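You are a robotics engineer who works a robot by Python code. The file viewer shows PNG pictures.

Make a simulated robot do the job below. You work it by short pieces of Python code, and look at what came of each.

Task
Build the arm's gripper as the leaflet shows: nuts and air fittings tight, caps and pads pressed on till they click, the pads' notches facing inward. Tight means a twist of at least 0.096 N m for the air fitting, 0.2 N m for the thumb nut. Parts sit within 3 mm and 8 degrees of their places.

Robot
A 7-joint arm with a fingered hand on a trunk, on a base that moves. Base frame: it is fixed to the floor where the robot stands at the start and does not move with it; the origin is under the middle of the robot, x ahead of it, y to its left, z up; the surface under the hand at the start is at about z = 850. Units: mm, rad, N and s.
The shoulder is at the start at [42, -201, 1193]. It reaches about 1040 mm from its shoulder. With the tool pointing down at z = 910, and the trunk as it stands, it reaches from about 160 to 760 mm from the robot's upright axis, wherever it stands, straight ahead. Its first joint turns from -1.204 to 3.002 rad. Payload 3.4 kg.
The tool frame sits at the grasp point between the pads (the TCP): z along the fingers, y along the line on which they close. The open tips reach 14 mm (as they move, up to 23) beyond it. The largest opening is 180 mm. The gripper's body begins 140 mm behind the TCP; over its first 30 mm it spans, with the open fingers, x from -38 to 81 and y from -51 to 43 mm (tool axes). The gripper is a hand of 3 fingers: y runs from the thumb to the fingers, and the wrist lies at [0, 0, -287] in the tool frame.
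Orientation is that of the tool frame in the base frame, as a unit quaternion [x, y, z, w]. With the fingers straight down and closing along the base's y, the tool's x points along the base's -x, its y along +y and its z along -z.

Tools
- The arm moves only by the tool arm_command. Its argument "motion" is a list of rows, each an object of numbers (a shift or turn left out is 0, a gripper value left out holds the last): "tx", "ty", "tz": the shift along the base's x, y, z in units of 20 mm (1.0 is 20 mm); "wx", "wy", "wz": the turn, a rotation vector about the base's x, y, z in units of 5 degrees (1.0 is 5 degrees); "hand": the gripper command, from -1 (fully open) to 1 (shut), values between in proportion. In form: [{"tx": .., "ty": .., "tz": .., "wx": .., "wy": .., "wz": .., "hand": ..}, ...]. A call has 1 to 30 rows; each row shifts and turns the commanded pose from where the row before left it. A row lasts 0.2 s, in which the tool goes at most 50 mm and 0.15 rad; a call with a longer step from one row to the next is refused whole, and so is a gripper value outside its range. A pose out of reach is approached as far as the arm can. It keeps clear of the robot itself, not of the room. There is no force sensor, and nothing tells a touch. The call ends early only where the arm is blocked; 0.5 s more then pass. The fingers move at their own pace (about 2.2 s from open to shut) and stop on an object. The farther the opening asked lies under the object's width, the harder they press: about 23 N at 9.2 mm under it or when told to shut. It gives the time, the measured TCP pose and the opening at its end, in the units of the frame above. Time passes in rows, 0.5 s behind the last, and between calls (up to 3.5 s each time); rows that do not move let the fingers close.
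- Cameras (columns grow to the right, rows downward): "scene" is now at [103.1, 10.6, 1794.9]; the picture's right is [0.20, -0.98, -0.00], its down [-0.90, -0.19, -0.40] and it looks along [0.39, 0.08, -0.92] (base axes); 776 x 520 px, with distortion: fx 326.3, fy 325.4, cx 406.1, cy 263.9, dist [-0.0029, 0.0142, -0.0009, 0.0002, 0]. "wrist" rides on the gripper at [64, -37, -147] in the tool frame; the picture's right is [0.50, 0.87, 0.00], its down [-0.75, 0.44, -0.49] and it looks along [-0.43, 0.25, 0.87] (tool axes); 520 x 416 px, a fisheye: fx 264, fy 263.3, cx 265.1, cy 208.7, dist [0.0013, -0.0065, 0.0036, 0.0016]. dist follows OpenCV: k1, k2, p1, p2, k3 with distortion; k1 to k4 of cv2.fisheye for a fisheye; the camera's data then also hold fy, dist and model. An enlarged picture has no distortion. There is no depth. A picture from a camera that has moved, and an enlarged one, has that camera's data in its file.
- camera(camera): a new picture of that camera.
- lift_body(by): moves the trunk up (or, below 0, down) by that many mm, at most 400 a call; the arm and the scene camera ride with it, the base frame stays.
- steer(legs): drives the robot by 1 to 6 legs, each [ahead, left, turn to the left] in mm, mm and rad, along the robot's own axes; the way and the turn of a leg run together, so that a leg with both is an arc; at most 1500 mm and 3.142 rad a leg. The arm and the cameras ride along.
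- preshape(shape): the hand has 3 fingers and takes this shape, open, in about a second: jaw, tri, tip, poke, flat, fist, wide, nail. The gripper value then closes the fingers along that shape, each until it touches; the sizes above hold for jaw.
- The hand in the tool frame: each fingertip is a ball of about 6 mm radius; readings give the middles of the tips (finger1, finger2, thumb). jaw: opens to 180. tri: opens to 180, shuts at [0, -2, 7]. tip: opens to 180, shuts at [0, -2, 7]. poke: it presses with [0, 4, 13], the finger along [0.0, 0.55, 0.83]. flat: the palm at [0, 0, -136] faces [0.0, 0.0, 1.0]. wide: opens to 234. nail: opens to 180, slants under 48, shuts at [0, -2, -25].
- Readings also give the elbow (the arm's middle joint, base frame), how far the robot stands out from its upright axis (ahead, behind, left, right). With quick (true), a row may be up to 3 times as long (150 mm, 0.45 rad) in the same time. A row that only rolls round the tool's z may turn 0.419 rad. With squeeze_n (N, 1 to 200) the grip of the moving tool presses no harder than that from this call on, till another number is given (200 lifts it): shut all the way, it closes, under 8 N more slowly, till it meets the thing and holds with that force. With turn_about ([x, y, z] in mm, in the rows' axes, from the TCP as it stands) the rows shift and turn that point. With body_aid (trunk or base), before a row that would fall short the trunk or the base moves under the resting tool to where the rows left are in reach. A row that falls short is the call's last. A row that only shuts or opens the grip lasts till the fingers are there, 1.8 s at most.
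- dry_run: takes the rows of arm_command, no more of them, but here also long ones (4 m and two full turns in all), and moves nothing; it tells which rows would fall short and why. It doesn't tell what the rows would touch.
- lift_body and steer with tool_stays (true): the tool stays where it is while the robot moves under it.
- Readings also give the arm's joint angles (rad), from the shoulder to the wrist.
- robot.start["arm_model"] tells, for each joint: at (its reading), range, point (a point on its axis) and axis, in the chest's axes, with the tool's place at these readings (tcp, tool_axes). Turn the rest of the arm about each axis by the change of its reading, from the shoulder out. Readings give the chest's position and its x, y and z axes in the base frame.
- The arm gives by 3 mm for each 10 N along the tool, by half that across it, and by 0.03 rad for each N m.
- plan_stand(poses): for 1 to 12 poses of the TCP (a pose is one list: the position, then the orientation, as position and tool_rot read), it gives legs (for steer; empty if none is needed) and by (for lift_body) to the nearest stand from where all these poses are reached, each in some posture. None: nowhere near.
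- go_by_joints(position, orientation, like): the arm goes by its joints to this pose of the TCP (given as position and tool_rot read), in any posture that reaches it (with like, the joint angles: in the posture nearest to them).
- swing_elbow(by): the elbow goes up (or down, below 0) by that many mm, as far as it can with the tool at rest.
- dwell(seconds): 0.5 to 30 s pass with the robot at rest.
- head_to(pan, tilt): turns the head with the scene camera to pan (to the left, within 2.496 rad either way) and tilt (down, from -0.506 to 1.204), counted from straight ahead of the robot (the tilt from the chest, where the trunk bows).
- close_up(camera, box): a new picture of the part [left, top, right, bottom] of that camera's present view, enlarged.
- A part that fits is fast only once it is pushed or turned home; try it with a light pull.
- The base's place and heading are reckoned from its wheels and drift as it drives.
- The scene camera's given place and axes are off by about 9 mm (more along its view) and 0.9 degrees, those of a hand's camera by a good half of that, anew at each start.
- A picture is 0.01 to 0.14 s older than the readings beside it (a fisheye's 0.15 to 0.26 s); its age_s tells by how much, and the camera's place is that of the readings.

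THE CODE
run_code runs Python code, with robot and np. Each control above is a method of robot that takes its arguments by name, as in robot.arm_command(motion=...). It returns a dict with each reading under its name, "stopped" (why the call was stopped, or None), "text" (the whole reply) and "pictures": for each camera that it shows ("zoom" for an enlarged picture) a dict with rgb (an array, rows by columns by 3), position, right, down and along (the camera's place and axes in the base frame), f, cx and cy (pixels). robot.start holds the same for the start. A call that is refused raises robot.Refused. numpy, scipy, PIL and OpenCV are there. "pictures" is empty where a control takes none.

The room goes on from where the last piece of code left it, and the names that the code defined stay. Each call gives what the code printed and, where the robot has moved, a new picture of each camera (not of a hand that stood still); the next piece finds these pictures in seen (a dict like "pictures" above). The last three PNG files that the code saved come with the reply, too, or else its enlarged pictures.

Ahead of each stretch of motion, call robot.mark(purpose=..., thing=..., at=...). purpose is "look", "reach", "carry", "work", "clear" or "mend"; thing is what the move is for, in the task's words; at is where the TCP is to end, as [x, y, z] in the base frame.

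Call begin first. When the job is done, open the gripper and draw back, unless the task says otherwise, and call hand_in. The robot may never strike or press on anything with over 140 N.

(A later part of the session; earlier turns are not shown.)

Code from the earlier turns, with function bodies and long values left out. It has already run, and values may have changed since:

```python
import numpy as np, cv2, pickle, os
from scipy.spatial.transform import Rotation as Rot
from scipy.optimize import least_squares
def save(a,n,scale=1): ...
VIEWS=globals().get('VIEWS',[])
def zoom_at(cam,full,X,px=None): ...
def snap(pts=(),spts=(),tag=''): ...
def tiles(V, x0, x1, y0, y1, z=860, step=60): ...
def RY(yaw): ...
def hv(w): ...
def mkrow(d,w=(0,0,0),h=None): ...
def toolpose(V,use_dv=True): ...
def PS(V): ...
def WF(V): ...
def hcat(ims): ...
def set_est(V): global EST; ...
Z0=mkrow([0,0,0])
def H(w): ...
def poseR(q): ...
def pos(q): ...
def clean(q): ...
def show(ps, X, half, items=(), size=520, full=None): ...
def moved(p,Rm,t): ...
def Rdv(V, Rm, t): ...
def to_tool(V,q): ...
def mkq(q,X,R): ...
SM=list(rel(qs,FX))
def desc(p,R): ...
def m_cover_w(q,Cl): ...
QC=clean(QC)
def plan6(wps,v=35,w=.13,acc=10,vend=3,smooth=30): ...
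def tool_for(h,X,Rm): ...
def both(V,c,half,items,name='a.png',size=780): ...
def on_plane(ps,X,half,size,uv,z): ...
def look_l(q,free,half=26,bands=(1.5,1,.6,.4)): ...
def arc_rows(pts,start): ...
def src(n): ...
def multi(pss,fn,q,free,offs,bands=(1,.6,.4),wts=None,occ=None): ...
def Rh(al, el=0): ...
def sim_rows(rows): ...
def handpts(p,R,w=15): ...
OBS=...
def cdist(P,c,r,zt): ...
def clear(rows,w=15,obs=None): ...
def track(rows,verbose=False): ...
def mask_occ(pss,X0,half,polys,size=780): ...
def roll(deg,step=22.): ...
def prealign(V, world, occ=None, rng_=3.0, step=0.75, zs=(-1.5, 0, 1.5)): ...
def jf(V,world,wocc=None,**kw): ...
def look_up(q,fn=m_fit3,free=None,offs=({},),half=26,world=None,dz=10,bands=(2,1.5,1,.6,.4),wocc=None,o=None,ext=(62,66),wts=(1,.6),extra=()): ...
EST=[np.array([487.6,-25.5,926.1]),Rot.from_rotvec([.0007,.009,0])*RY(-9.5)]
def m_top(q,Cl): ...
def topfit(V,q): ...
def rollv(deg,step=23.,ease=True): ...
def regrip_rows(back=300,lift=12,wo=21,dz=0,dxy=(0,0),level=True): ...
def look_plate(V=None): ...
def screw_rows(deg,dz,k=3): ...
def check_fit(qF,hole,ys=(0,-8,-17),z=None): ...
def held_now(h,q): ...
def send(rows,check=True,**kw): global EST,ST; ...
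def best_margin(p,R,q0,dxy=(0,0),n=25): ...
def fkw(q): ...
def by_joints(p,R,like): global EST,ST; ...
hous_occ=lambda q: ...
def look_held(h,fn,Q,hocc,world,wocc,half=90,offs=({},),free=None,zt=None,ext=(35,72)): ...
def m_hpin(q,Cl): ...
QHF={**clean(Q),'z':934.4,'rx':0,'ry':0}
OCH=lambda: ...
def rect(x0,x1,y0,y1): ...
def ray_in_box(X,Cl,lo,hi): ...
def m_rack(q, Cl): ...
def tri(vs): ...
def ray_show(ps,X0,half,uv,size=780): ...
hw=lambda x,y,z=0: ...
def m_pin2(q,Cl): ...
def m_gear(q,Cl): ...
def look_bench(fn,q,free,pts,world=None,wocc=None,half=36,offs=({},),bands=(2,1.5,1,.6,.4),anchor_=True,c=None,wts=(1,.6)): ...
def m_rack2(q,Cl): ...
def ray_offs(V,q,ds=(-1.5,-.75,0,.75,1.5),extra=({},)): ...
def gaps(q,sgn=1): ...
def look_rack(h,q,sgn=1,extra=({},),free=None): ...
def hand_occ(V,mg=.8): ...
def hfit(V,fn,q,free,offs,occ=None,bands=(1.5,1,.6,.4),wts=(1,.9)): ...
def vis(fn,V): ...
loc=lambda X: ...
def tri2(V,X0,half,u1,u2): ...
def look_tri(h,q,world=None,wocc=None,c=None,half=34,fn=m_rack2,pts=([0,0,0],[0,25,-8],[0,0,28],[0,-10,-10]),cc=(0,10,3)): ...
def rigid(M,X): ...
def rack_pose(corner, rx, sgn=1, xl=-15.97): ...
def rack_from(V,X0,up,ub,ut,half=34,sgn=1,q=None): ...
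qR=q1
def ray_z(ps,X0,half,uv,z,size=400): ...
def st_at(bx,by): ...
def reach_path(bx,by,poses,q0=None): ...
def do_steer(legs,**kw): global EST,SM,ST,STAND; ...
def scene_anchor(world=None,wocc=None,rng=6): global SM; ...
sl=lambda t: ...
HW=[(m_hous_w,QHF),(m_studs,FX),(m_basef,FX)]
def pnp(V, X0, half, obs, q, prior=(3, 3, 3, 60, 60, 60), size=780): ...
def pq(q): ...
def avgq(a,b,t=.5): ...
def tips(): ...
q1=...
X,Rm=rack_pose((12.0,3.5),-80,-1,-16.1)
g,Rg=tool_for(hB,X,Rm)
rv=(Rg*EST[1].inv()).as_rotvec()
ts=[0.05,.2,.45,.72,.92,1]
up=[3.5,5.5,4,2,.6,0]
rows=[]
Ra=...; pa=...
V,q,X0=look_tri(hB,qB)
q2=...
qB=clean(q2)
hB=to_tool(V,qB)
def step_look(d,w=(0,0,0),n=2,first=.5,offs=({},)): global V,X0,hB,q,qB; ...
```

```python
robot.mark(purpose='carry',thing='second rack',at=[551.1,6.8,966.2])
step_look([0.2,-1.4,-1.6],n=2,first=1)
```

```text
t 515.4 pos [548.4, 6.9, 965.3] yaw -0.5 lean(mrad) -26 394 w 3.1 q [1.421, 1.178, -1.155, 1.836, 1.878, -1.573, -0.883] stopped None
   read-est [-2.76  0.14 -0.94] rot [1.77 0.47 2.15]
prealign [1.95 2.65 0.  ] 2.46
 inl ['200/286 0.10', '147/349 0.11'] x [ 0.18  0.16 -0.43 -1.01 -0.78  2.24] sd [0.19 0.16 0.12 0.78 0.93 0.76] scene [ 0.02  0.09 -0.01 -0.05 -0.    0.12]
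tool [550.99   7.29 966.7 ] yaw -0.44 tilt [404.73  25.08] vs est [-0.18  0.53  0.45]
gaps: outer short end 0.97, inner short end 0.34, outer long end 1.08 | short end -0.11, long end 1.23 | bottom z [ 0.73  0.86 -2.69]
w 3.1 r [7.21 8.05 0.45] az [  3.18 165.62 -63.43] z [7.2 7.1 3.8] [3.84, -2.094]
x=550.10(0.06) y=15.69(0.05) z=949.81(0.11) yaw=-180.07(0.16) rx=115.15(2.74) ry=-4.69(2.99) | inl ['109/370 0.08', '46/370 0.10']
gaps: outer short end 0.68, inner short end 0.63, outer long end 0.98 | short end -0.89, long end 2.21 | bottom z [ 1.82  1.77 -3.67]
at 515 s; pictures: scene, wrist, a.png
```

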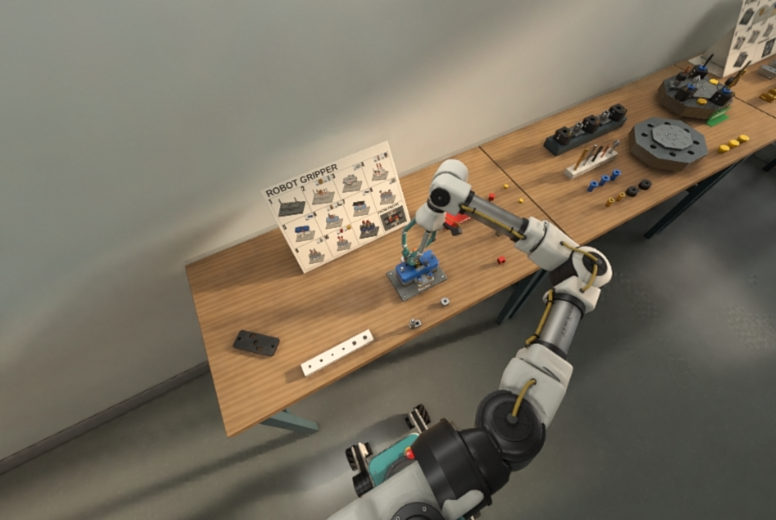

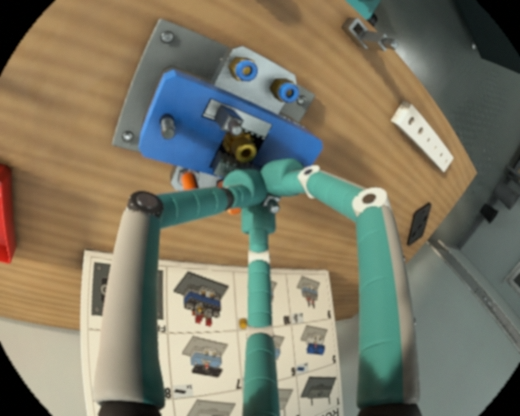

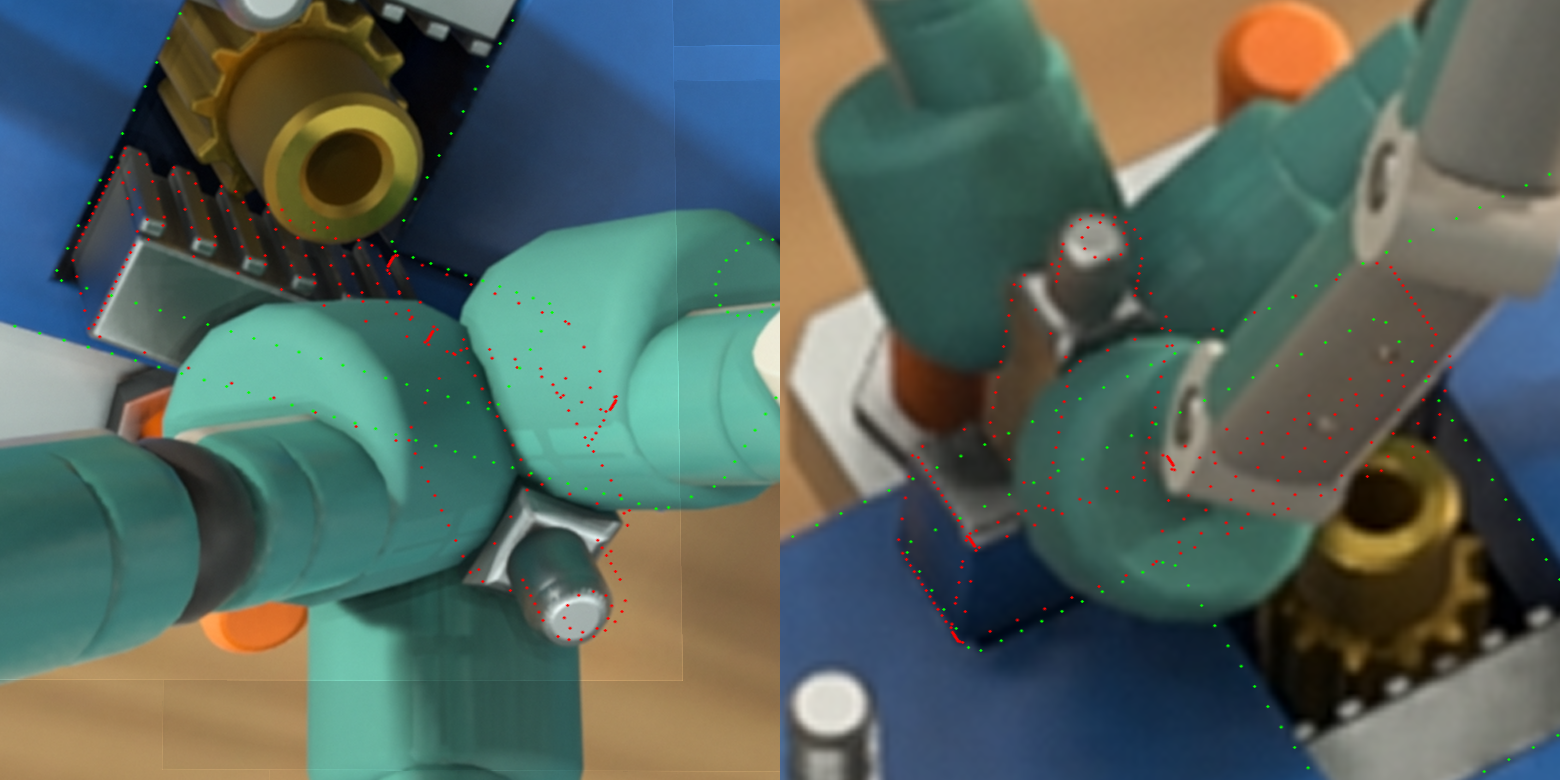

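```python
def bright(im,g=.6,k=300): return np.clip((im.astype(float)/255)**g*k,0,255).astype(np.uint8)
Xs_=pos(qB)+poseR(qB)@[3,-8,-9]; Xl_=pos(qB)+poseR(qB)@[3,26,-9]
Vp=VIEWS[-2]
save(np.vstack([hcat([bright(show(PS(W),Xl_,18,[],700,full=WF(W))),bright(show(W['SS'],Xs_,18,[],700))]) for W in (Vp,V)]),'a.png')
```

```text
at 515 s; pictures: a.png
```

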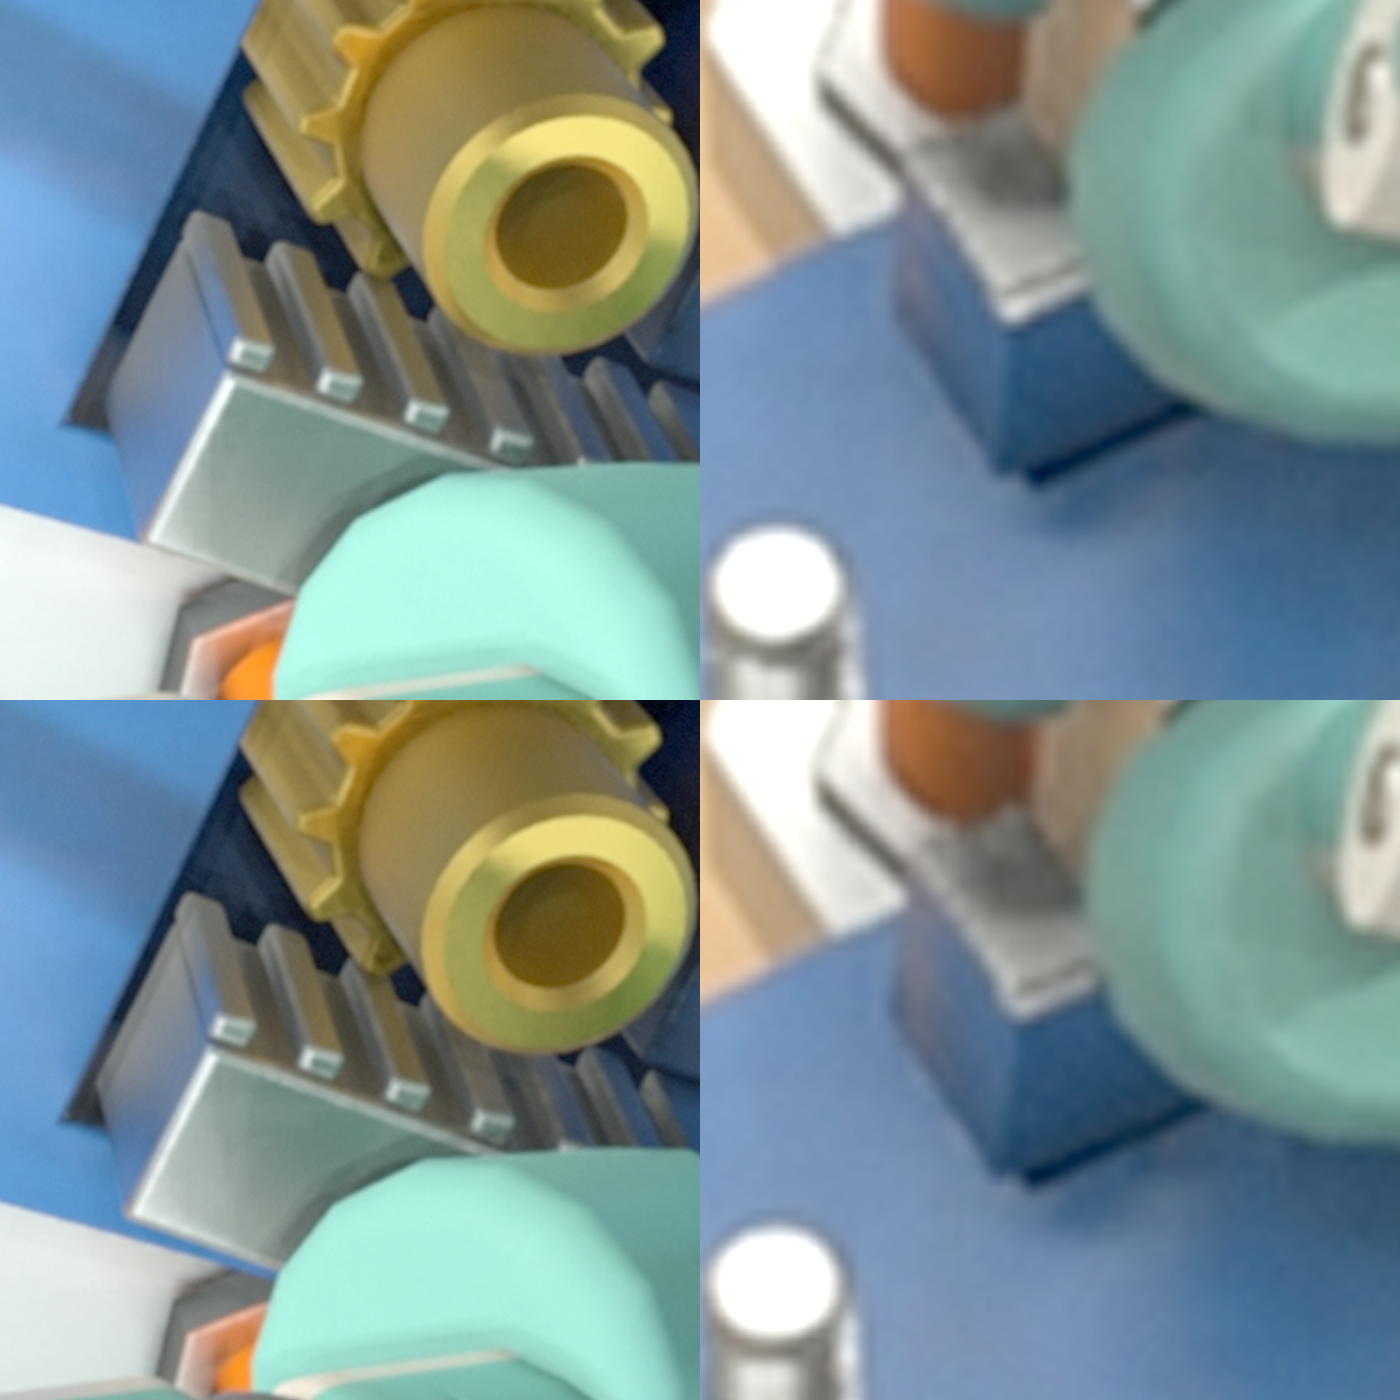

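```python
def pnp_r(obs,q,prior=(5,5,5,100,100,100)):
    P0,R0=pos(q),poseR(q); Mm=np.array([o[0] for o in obs],float)
    def f(x):
        Xs=P0+x[:3]+Mm@(Rot.from_rotvec(x[3:]*1e-3).as_matrix()@R0).T
        return np.r_[np.concatenate([np.cross(X-o[1][0],o[1][1]) for X,o in zip(Xs,obs)])/.2,x/np.array(prior)]
    s=least_squares(f,np.zeros(6)); q1=mkq(q,P0+s.x[:3],Rot.from_rotvec(s.x[3:]*1e-3).as_matrix()@R0)
    print(pq(q1),'res',np.round(np.linalg.norm(s.fun[:-6].reshape(-1,3),axis=1)*.2,2)); return q1
rw=lambda uv:ray_show(PS(V),Xl_,18,(uv[0],uv[1]-700),700); rs=lambda uv:ray_show(V['SS'],Xs_,18,(uv[0]-700,uv[1]-700),700)
obs=[([0,0,31.6],ray_show(PS(V),X0,34,(579,614))),([0,0,31.6],ray_show(V['SS'],X0,34,(1093-780,241))),([-5.78,35.73,0],rw((128,1217))),([3.99,35.73,0],rw((210,1050))),([3.99,35.73,-15.1],rw((176,912))),
     ([5.61,-12.03,0],rs((1016,1018))),([5.61,-12.03,-15.1],rs((998,1174))),([-5.78,-12.03,-15.1],rs((890,1015)))]
q1=pnp_r(obs,qB); gaps(q1,-1)
both(V,X0,34,[(m_rack2,q1),HW[0]])
```

```text
{'x': 550.54, 'y': 15.68, 'z': 949.34, 'yaw': 179.2, 'rx': 101.16, 'ry': 12.9} res [0.34 0.15 0.29 0.2  0.38 0.06 0.39 0.06]
gaps: outer short end 0.35, inner short end 0.96, outer long end 1.30 | short end -0.62, long end 1.87 | bottom z [ 1.05  1.21 -3.76]
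at 515 s; pictures: a.png
```

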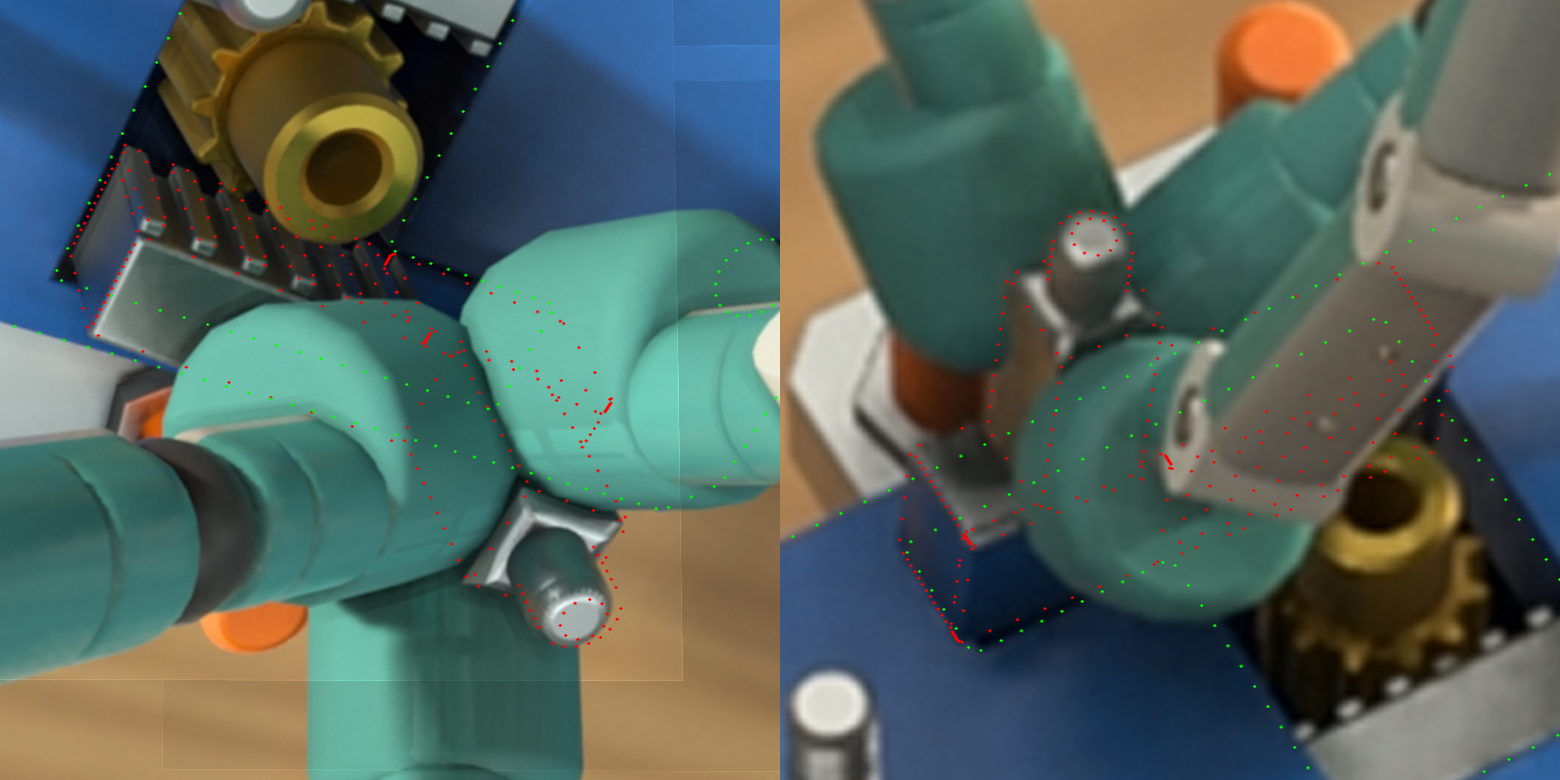

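```python
qB=q1; hB=to_tool(V,qB)
robot.mark(purpose='carry',thing='second rack',at=[550.9,5.2,967.8])
send([mkrow([0,-.2,1.2]),mkrow([-.1,-1.0,0]),mkrow([0,-1.0,0])]+[Z0]*3)
V,q,X0=look_tri(hB,qB); gaps(q,-1); tips()
both(V,X0,34,[(m_rack2,q),HW[0]],'b.png')
save(np.vstack([hcat([bright(show(PS(W),Xl_,18,[],700,full=WF(W))),bright(show(W['SS'],Xs_,18,[],700))]) for W in (VIEWS[-2],V)]),'a.png')
```

```text
t 516.7 pos [548.7, 3.7, 965.6] yaw -0.5 lean(mrad) -26 392 w 3.1 q [1.419, 1.182, -1.154, 1.836, 1.88, -1.574, -0.888] stopped None
   read-est [-2.19 -1.39 -2.3 ] rot [-2.03  1.6  -0.11]
prealign [0.9 0.2 0. ] 2.46
 inl ['189/280 0.10', '155/348 0.10'] x [-0.03  0.41  0.08 -1.18 -0.45  0.64] sd [0.18 0.14 0.12 0.63 0.84 0.72] scene [-0.01 -0.01 -0.02 -0.06  0.02  0.11]
tool [550.73   5.45 966.65] yaw -0.55 tilt [404.51  24.85] vs est [-0.16  0.36 -1.25]
gaps: outer short end 0.60, inner short end 0.71, outer long end 1.63 | short end 1.23, long end 0.02 | bottom z [ 0.99  1.16 -3.81]
w 3.1 r [7.21 8.05 0.45] az [  3.18 165.62 -63.43] z [7.2 7.1 3.8] [3.84, -2.094]
at 517 s; pictures: scene, wrist, b.png, a.png
```

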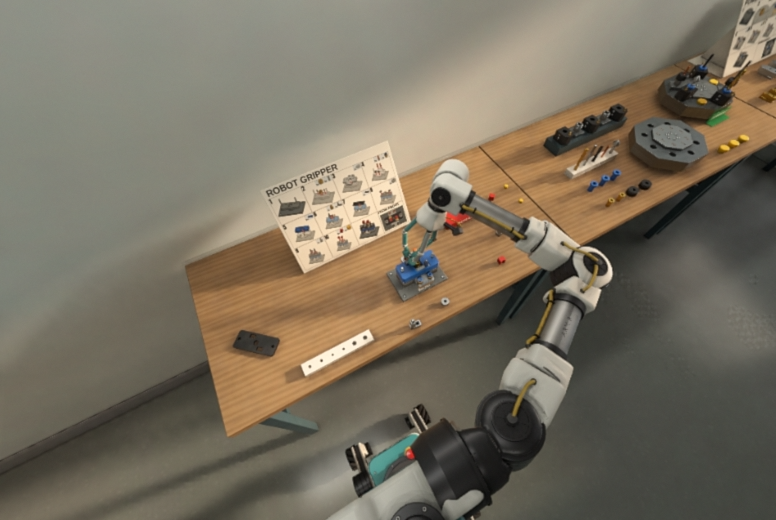

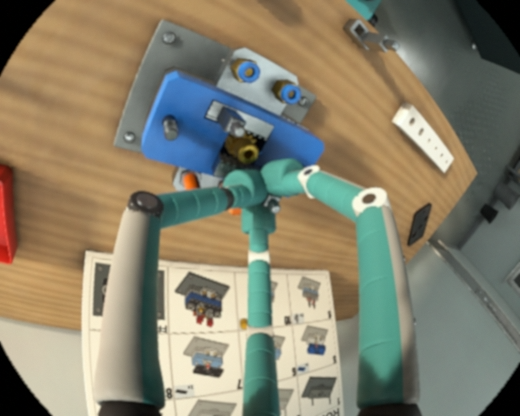

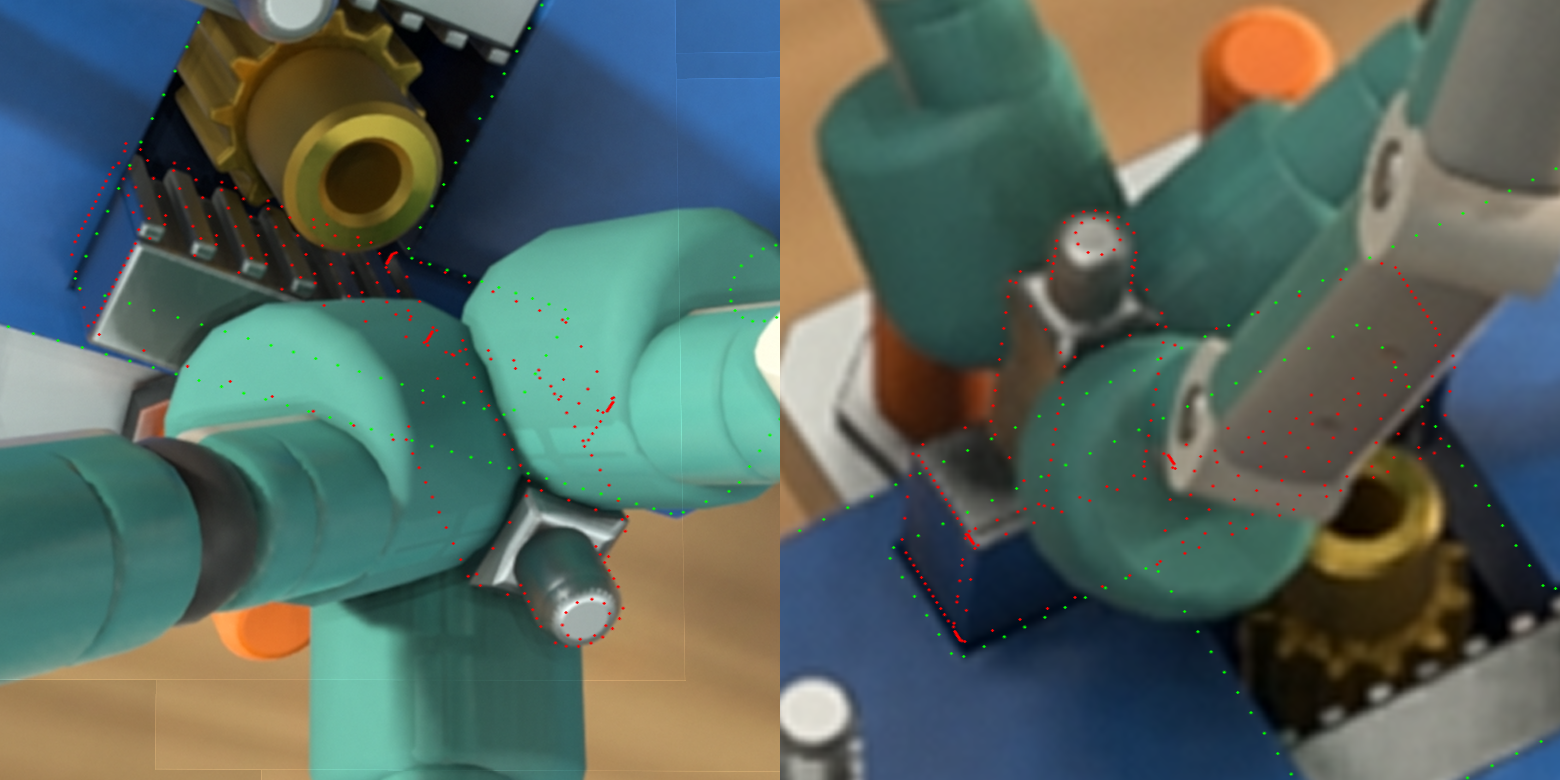

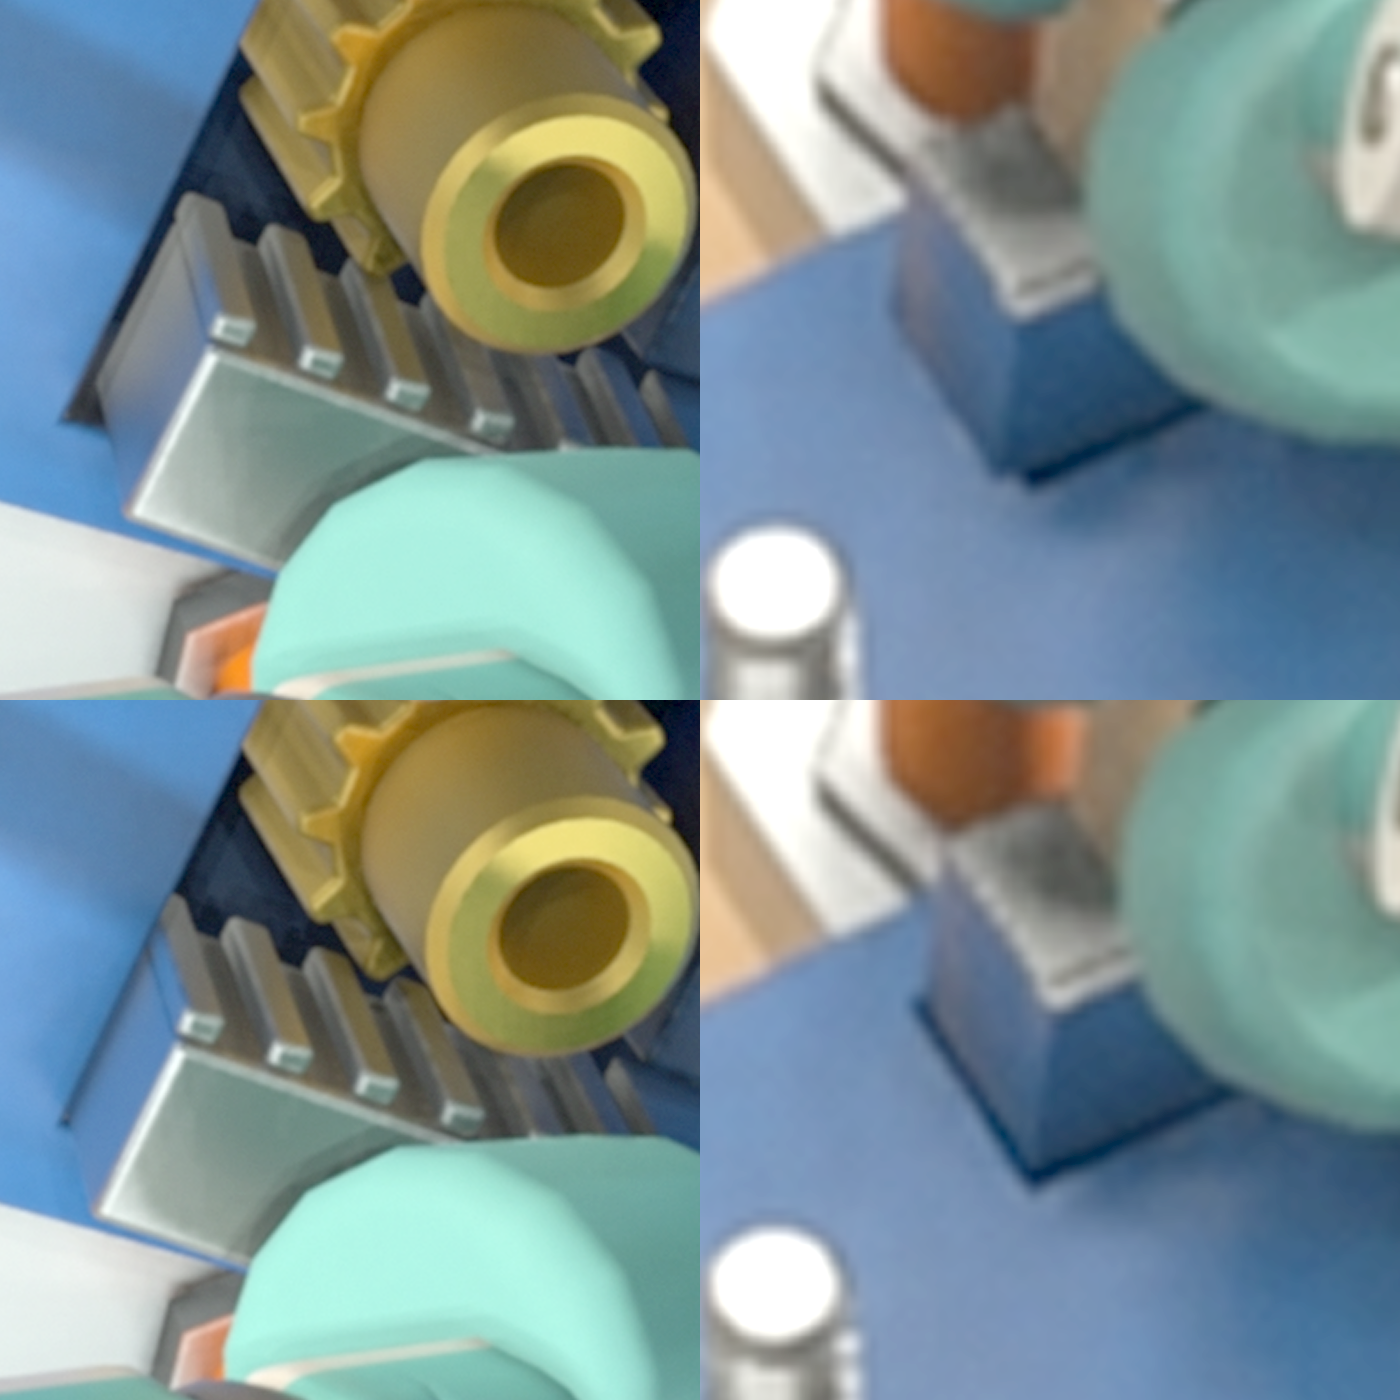

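```python
qB=mkq(q,pos(q)+[0,0.3,-0.8],poseR(q)); hB=to_tool(V,qB); gaps(qB,-1)
X1,R1=rack_pose((13.6,-7.0),-85,-1,-15.97); X2,R2=rack_pose((13.7,-10.0),-45,-1,-15.97); X3,R3=rack_pose((13.8,-13.5),-20,-1,-15.97)
rows=[]; pa,Ra=EST[0].copy(),EST[1]
for X,Rm in ((X1,R1),(X2,R2),(X3,R3)):
    p,R=tool_for(hB,X,Rm); d=p-pa; rv=(R*Ra.inv()).as_rotvec(); print(d,rv*1e3); rows+=[mkrow(d/2,rv/2)]*2; pa,Ra=p,R
print(clear(rows,4,{k:OBS[k] for k in ('studL','studR','sensL','sensR')}))
robot.mark(purpose='carry',thing='second rack',at=[float(v) for v in p])
send(rows+[Z0]*3); tips()
V,q,X0=look_tri(hB,qB); gaps(q,-1)
both(V,X0,34,[(m_rack2,q),HW[0]])
```

```text
gaps: outer short end 0.60, inner short end 0.72, outer long end 1.63 | short end 0.93, long end 0.32 | bottom z [ 0.19  0.36 -4.61]
[-0.08  0.97 -2.87] [-15.78 -14.71  20.36]
[-0.01  1.33 -4.07] [-40.    -0.21  -0.  ]
[-0.    0.77 -4.2 ] [-25.    -0.13  -0.  ]
{'studL': 20, 'studR': 21, 'sensL': 9, 'sensR': 18}
t 518.6 pos [549.8, 7.9, 955.3] yaw 0.8 lean(mrad) -22 318 w 2.9 q [1.45, 1.164, -1.211, 1.878, 1.81, -1.576, -0.859] stopped None
   read-est [-0.83 -0.63 -0.21] rot [-0.    3.47  1.72]
w 2.9 r [7.21 8.26 0.76] az [  3.18 173.05  23.2 ] z [7.2 5.9 4.1] [3.84, -2.094]
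prealign [0.55 2.3  0.  ] 2.33
 inl ['169/291 0.10', '179/396 0.11'] x [-0.32  0.07  0.51 -0.87 -0.44  0.31] sd [0.17 0.16 0.12 0.75 0.89 0.74] scene [-0.06  0.92 -0.09 -0.06 -0.01  0.11]
tool [550.95   8.04 955.44] yaw 0.79 tilt [320.43  21.32] vs est [ 0.32 -0.49 -0.07]
gaps: outer short end 0.45, inner short end 0.86, outer long end 0.39 | short end 0.98, long end 0.03 | bottom z [-12.69 -12.66 -13.51]
at 519 s; pictures: scene, wrist, a.png
```

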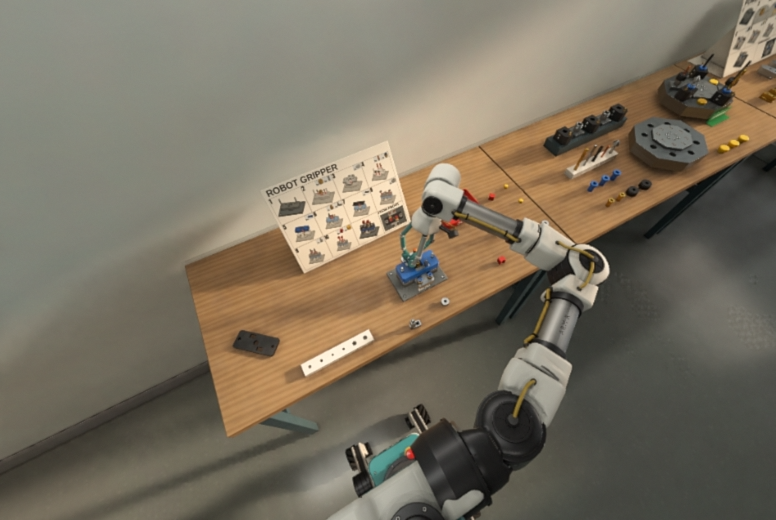

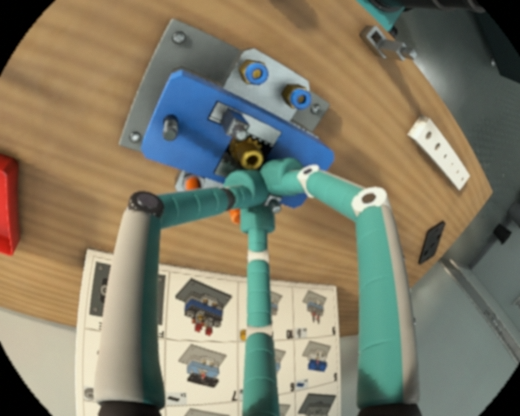

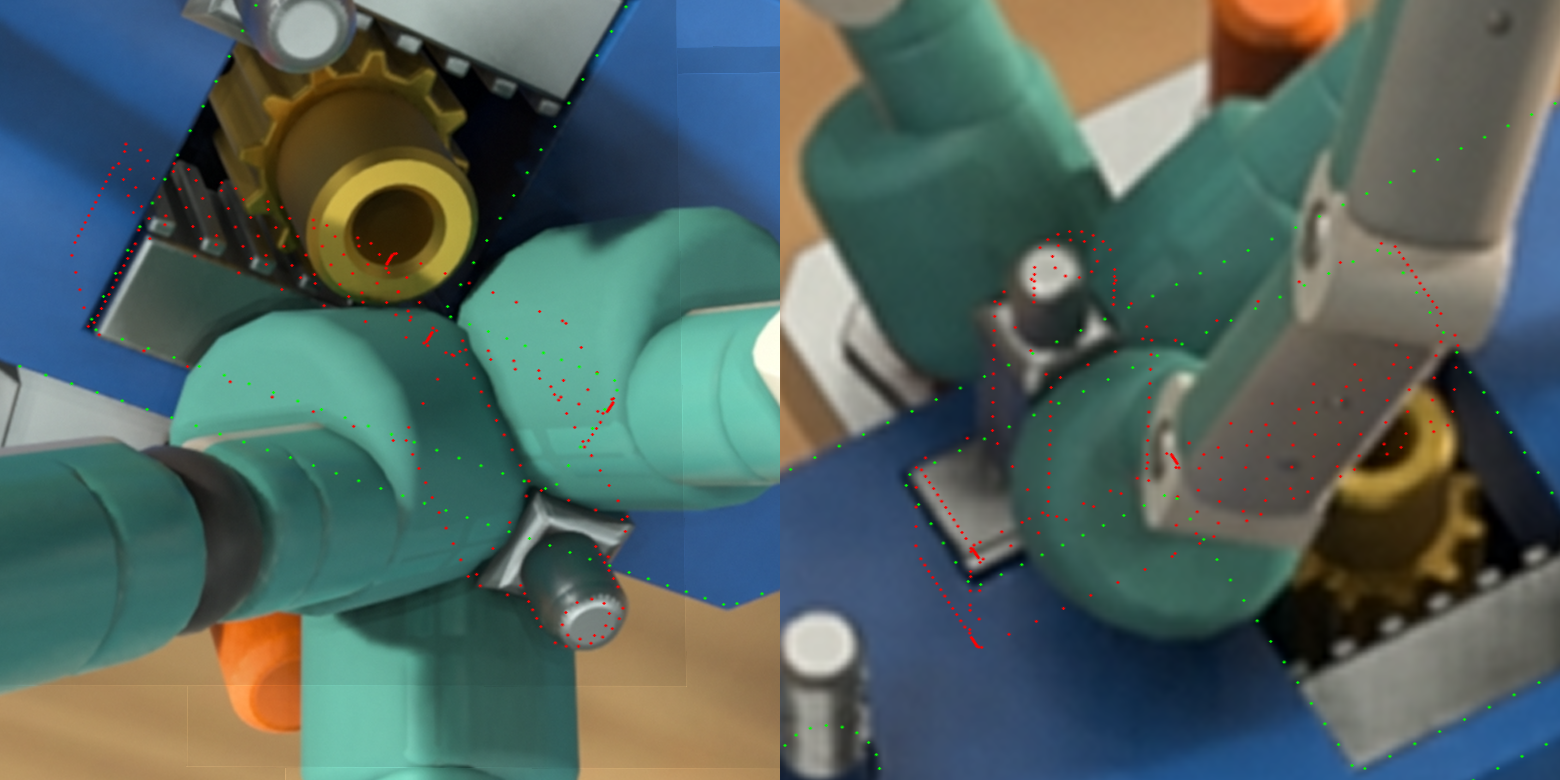

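```python
robot.mark(purpose='clear',thing='second rack',at=[551.,10.,995.])
send([H(24),Z0]); tips()
QRB=mkq(qR,hw(15.97,21.82,-1),poseR(QHF)@np.diag([-1,-1,1.]))
V,q,X0=look_tri(to_tool(V,QRB),QRB)
both(V,X0,40,[(m_rack2,QRB),HW[0]])
print({k:round(float(v),2) for k,v in clean(QC).items()}); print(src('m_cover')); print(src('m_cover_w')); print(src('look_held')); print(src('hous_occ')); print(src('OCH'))
```

```text
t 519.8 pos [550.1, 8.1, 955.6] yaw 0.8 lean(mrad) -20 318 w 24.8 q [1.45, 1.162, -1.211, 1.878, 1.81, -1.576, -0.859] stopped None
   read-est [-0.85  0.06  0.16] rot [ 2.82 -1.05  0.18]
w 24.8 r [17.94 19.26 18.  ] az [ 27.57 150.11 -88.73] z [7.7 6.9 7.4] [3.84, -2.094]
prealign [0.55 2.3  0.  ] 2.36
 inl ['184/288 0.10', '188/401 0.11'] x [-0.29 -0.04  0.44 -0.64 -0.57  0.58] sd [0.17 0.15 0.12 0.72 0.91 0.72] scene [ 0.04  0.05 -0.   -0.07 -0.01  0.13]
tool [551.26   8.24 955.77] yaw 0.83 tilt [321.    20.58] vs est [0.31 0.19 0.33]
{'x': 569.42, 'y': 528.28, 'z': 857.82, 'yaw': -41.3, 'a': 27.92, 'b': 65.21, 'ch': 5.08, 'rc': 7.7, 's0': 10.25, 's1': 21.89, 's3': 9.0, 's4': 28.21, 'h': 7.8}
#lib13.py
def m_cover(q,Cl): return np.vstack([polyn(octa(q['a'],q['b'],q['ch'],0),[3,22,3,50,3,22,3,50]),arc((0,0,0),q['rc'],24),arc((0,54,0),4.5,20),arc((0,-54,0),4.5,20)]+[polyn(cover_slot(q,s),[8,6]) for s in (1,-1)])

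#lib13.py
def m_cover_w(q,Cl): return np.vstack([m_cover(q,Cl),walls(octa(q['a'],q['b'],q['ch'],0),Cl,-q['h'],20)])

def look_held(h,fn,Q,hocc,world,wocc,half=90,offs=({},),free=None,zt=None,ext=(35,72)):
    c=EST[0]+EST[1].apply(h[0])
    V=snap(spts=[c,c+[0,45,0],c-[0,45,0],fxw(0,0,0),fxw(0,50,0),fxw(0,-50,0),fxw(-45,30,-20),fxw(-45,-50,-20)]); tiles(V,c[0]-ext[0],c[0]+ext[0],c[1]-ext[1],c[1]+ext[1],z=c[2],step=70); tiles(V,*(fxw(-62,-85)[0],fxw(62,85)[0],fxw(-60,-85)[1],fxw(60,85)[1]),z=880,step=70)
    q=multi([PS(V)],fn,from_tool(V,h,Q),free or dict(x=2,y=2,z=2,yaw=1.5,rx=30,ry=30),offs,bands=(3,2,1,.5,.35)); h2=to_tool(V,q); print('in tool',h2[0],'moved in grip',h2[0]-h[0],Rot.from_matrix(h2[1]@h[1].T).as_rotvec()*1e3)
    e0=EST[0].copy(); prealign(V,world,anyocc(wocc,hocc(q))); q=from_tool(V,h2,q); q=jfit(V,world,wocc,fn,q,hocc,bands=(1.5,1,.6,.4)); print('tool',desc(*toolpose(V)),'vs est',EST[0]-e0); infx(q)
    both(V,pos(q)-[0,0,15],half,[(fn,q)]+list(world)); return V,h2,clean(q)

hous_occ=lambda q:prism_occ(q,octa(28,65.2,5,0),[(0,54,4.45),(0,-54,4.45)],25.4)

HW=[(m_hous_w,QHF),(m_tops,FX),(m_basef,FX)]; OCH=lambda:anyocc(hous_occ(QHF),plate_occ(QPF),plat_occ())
at 520 s; pictures: scene, wrist, a.png
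```

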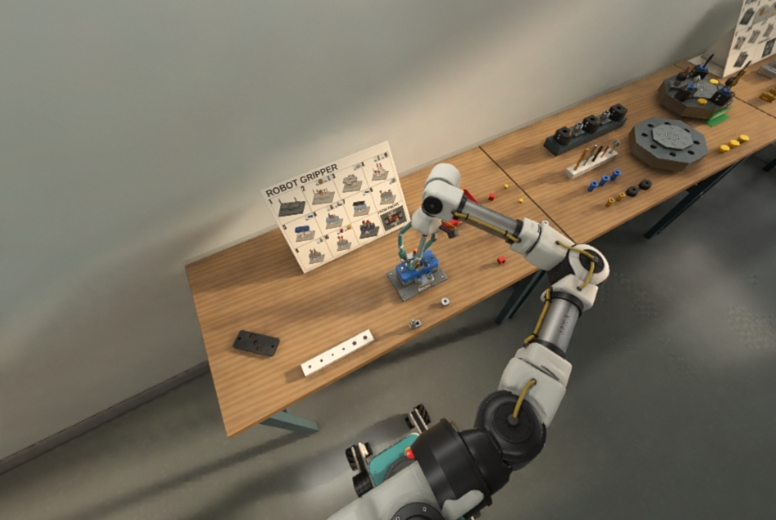

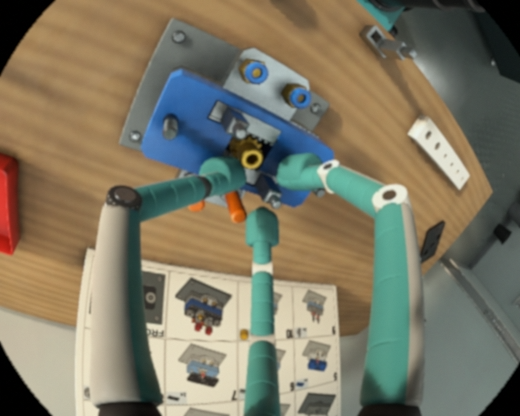

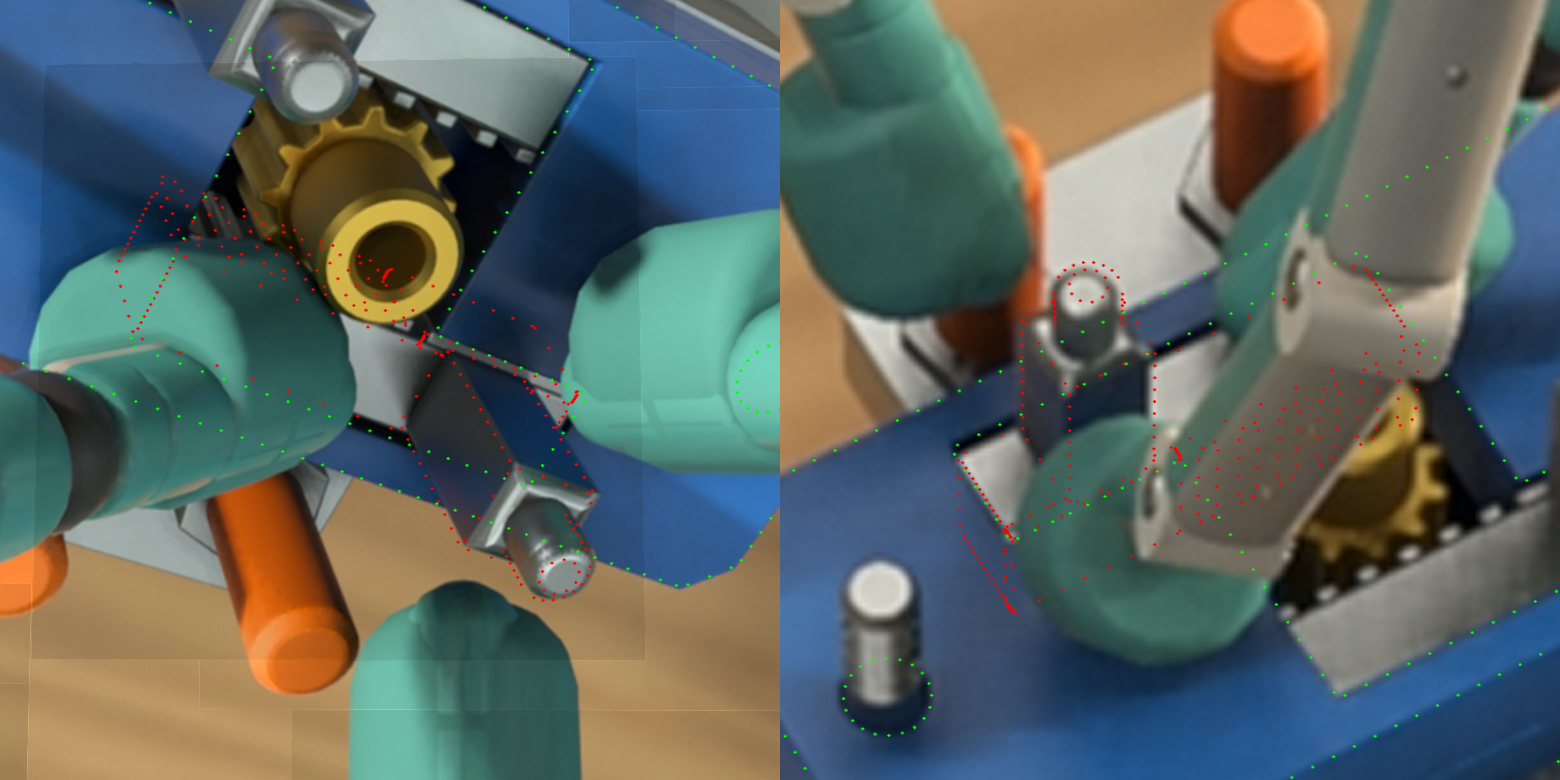

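```python
s=robot.camera(camera='scene')['pictures']['scene']
zs=[moved(zoom_at('scene',s,pos(QC)+poseR(QC)@[0,a,0]),*SM) for a in (-40,0,40)]
qc=multi([zs],m_cover_w,QC,dict(x=4,y=4,yaw=2),[dict(x=a,y=b) for a in (-4,0,4) for b in (-4,0,4)],bands=(2,1.2,.8,.5))
save(show(zs,pos(qc),80,[(m_cover_w,qc)],900),'a.png')
psi=qc['yaw']+90; g=pos(qc)-RY(psi).apply([0,-13.25,0]); g[2]=915; print(g,psi)
R0=EST[1]; Rg=RY(psi); sl=lambda t:Rot.from_rotvec((Rg*R0.inv()).as_rotvec()*t)*R0
rows=plan6([((551,9,1003),sl(.05)),((553,120,1000),sl(.5)),(g+[0,-50,25],sl(.97)),(g,Rg)],v=44,acc=11,vend=4,smooth=24)
for i,w in enumerate(rows):
    if i>=4: w['hand']=hv(94)
print(len(rows),track(rows)); print([np.round(p,0) for p,R in sim_rows(rows)]); print(robot.dry_run(motion=rows)['text'][:200])
```

```text
x=568.80(0.03) y=529.37(0.03) yaw=-41.34(0.04) | inl ['241/436 0.09']
[558.85 538.12 915.  ] 48.664747033344014
18 (np.float64(0.24), np.float64(0.12), array([ 1.57, -0.16, -1.49,  1.28,  1.49, -1.64, -0.98]))
[array([551.,   8., 961.]), array([551.,   9., 978.]), array([ 551.,   14., 1002.]), array([ 552.,   46., 1002.]), array([ 552.,   81., 1001.]), array([ 553.,  118., 1000.]), array([554., 161., 993.]), array([554., 204., 986.]), array([555., 247., 979.]), array([556., 290., 972.]), array([556., 333., 965.]), array([557., 377., 958.]), array([558., 420., 951.]), array([558., 463., 944.]), array([559., 498., 935.]), array([559., 521., 923.]), array([559., 535., 917.]), array([559., 538., 915.])]
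every row is in reach
fingertips at the last pose, as now bent (base frame): [[540.0, 531.0, 907.0], [562.0, 556.0, 907.0], [571.0, 525.0, 907.0]]
at 520 s; pictures: scene, wrist, a.png
```

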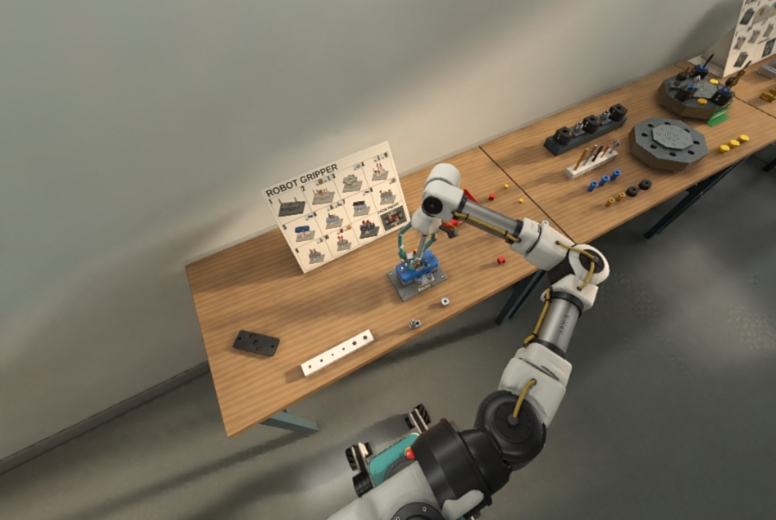

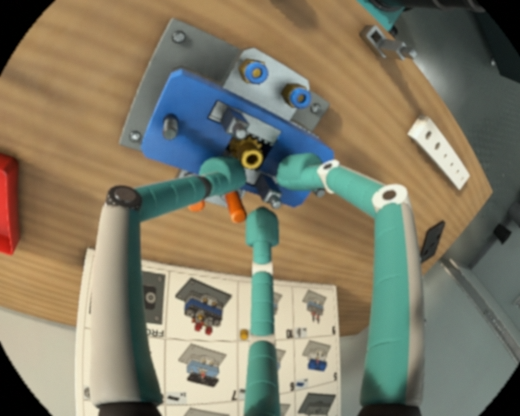

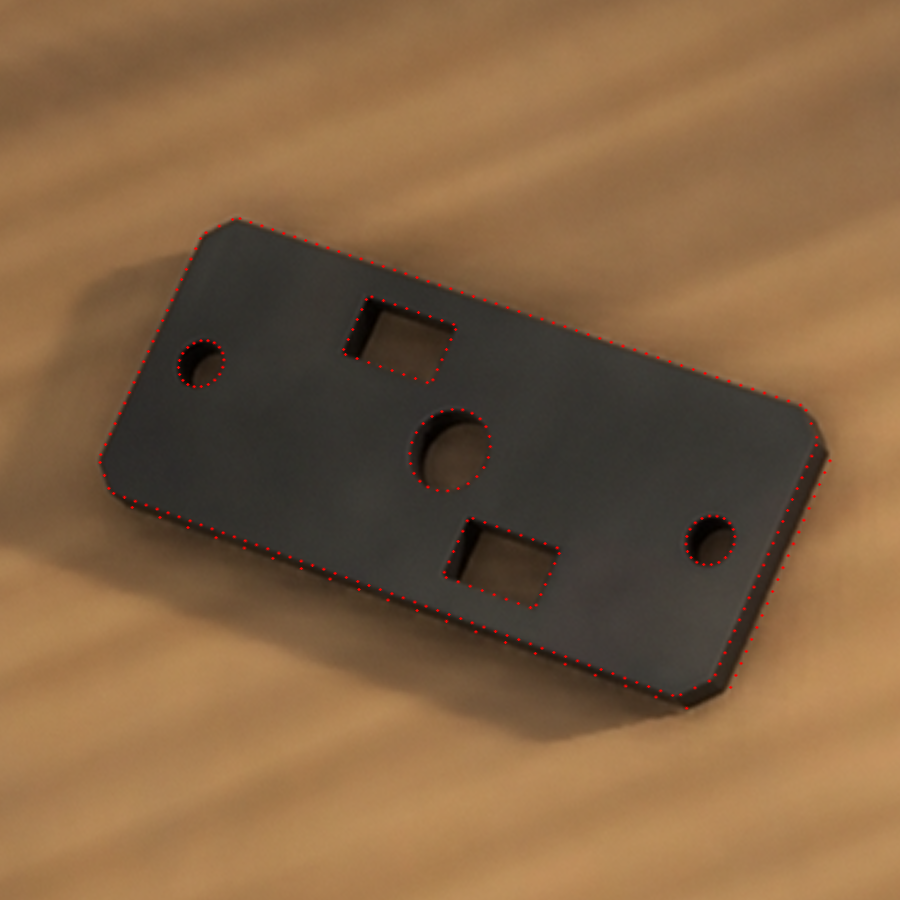

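```python
robot.mark(purpose='reach',thing='cover',at=[float(v) for v in g])
send(rows+[Z0]*2)
c=pos(qc); Rc_=poseR(qc)
V=snap(spts=[c+Rc_@[0,a,0] for a in (-40,0,40)]); tiles(V,c[0]-70,c[0]+70,c[1]-70,c[1]+70,z=857,step=65)
Rdv(V,np.eye(3),EST[0]-toolpose(V)[0]); set_est(V); V['SS']=[moved(p,*SM) for p in V['sz']]
q=multi([PS(V)],m_cover_w,qc,dict(x=4,y=4,z=3,yaw=2,h=2),[dict(x=a,y=b) for a in (-4,0,4) for b in (-4,0,4)],bands=(2,1.2,.8,.5))
print(to_tool(V,q)[0],desc(*toolpose(V))); both(V,pos(q),85,[(m_cover_w,q)]); tips()
```

```text
t 524.4 pos [557.3, 535.6, 914.5] yaw 48.7 lean(mrad) 3 -1 w 93.1 q [1.581, -0.133, -1.466, 1.349, 1.482, -1.669, -0.948] stopped None
   read-est [-1.55 -2.52 -0.5 ] rot [-1.   -2.65  0.09]
x=569.63(0.03) y=530.55(0.03) z=857.87(0.09) yaw=-41.32(0.04) h=7.80(2.00) | inl ['219/436 0.08']
[ -1.35 -13.02  57.15] [558.85 538.12 915.  ] yaw 48.73 tilt [-0.04 -1.78]
w 93.1 r [53.53 53.45 53.01] az [ 30.54 150.89 -89.03] z [6.8 7.3 6.9] [4.014, -1.92]
at 524 s; pictures: scene, wrist, a.png
```

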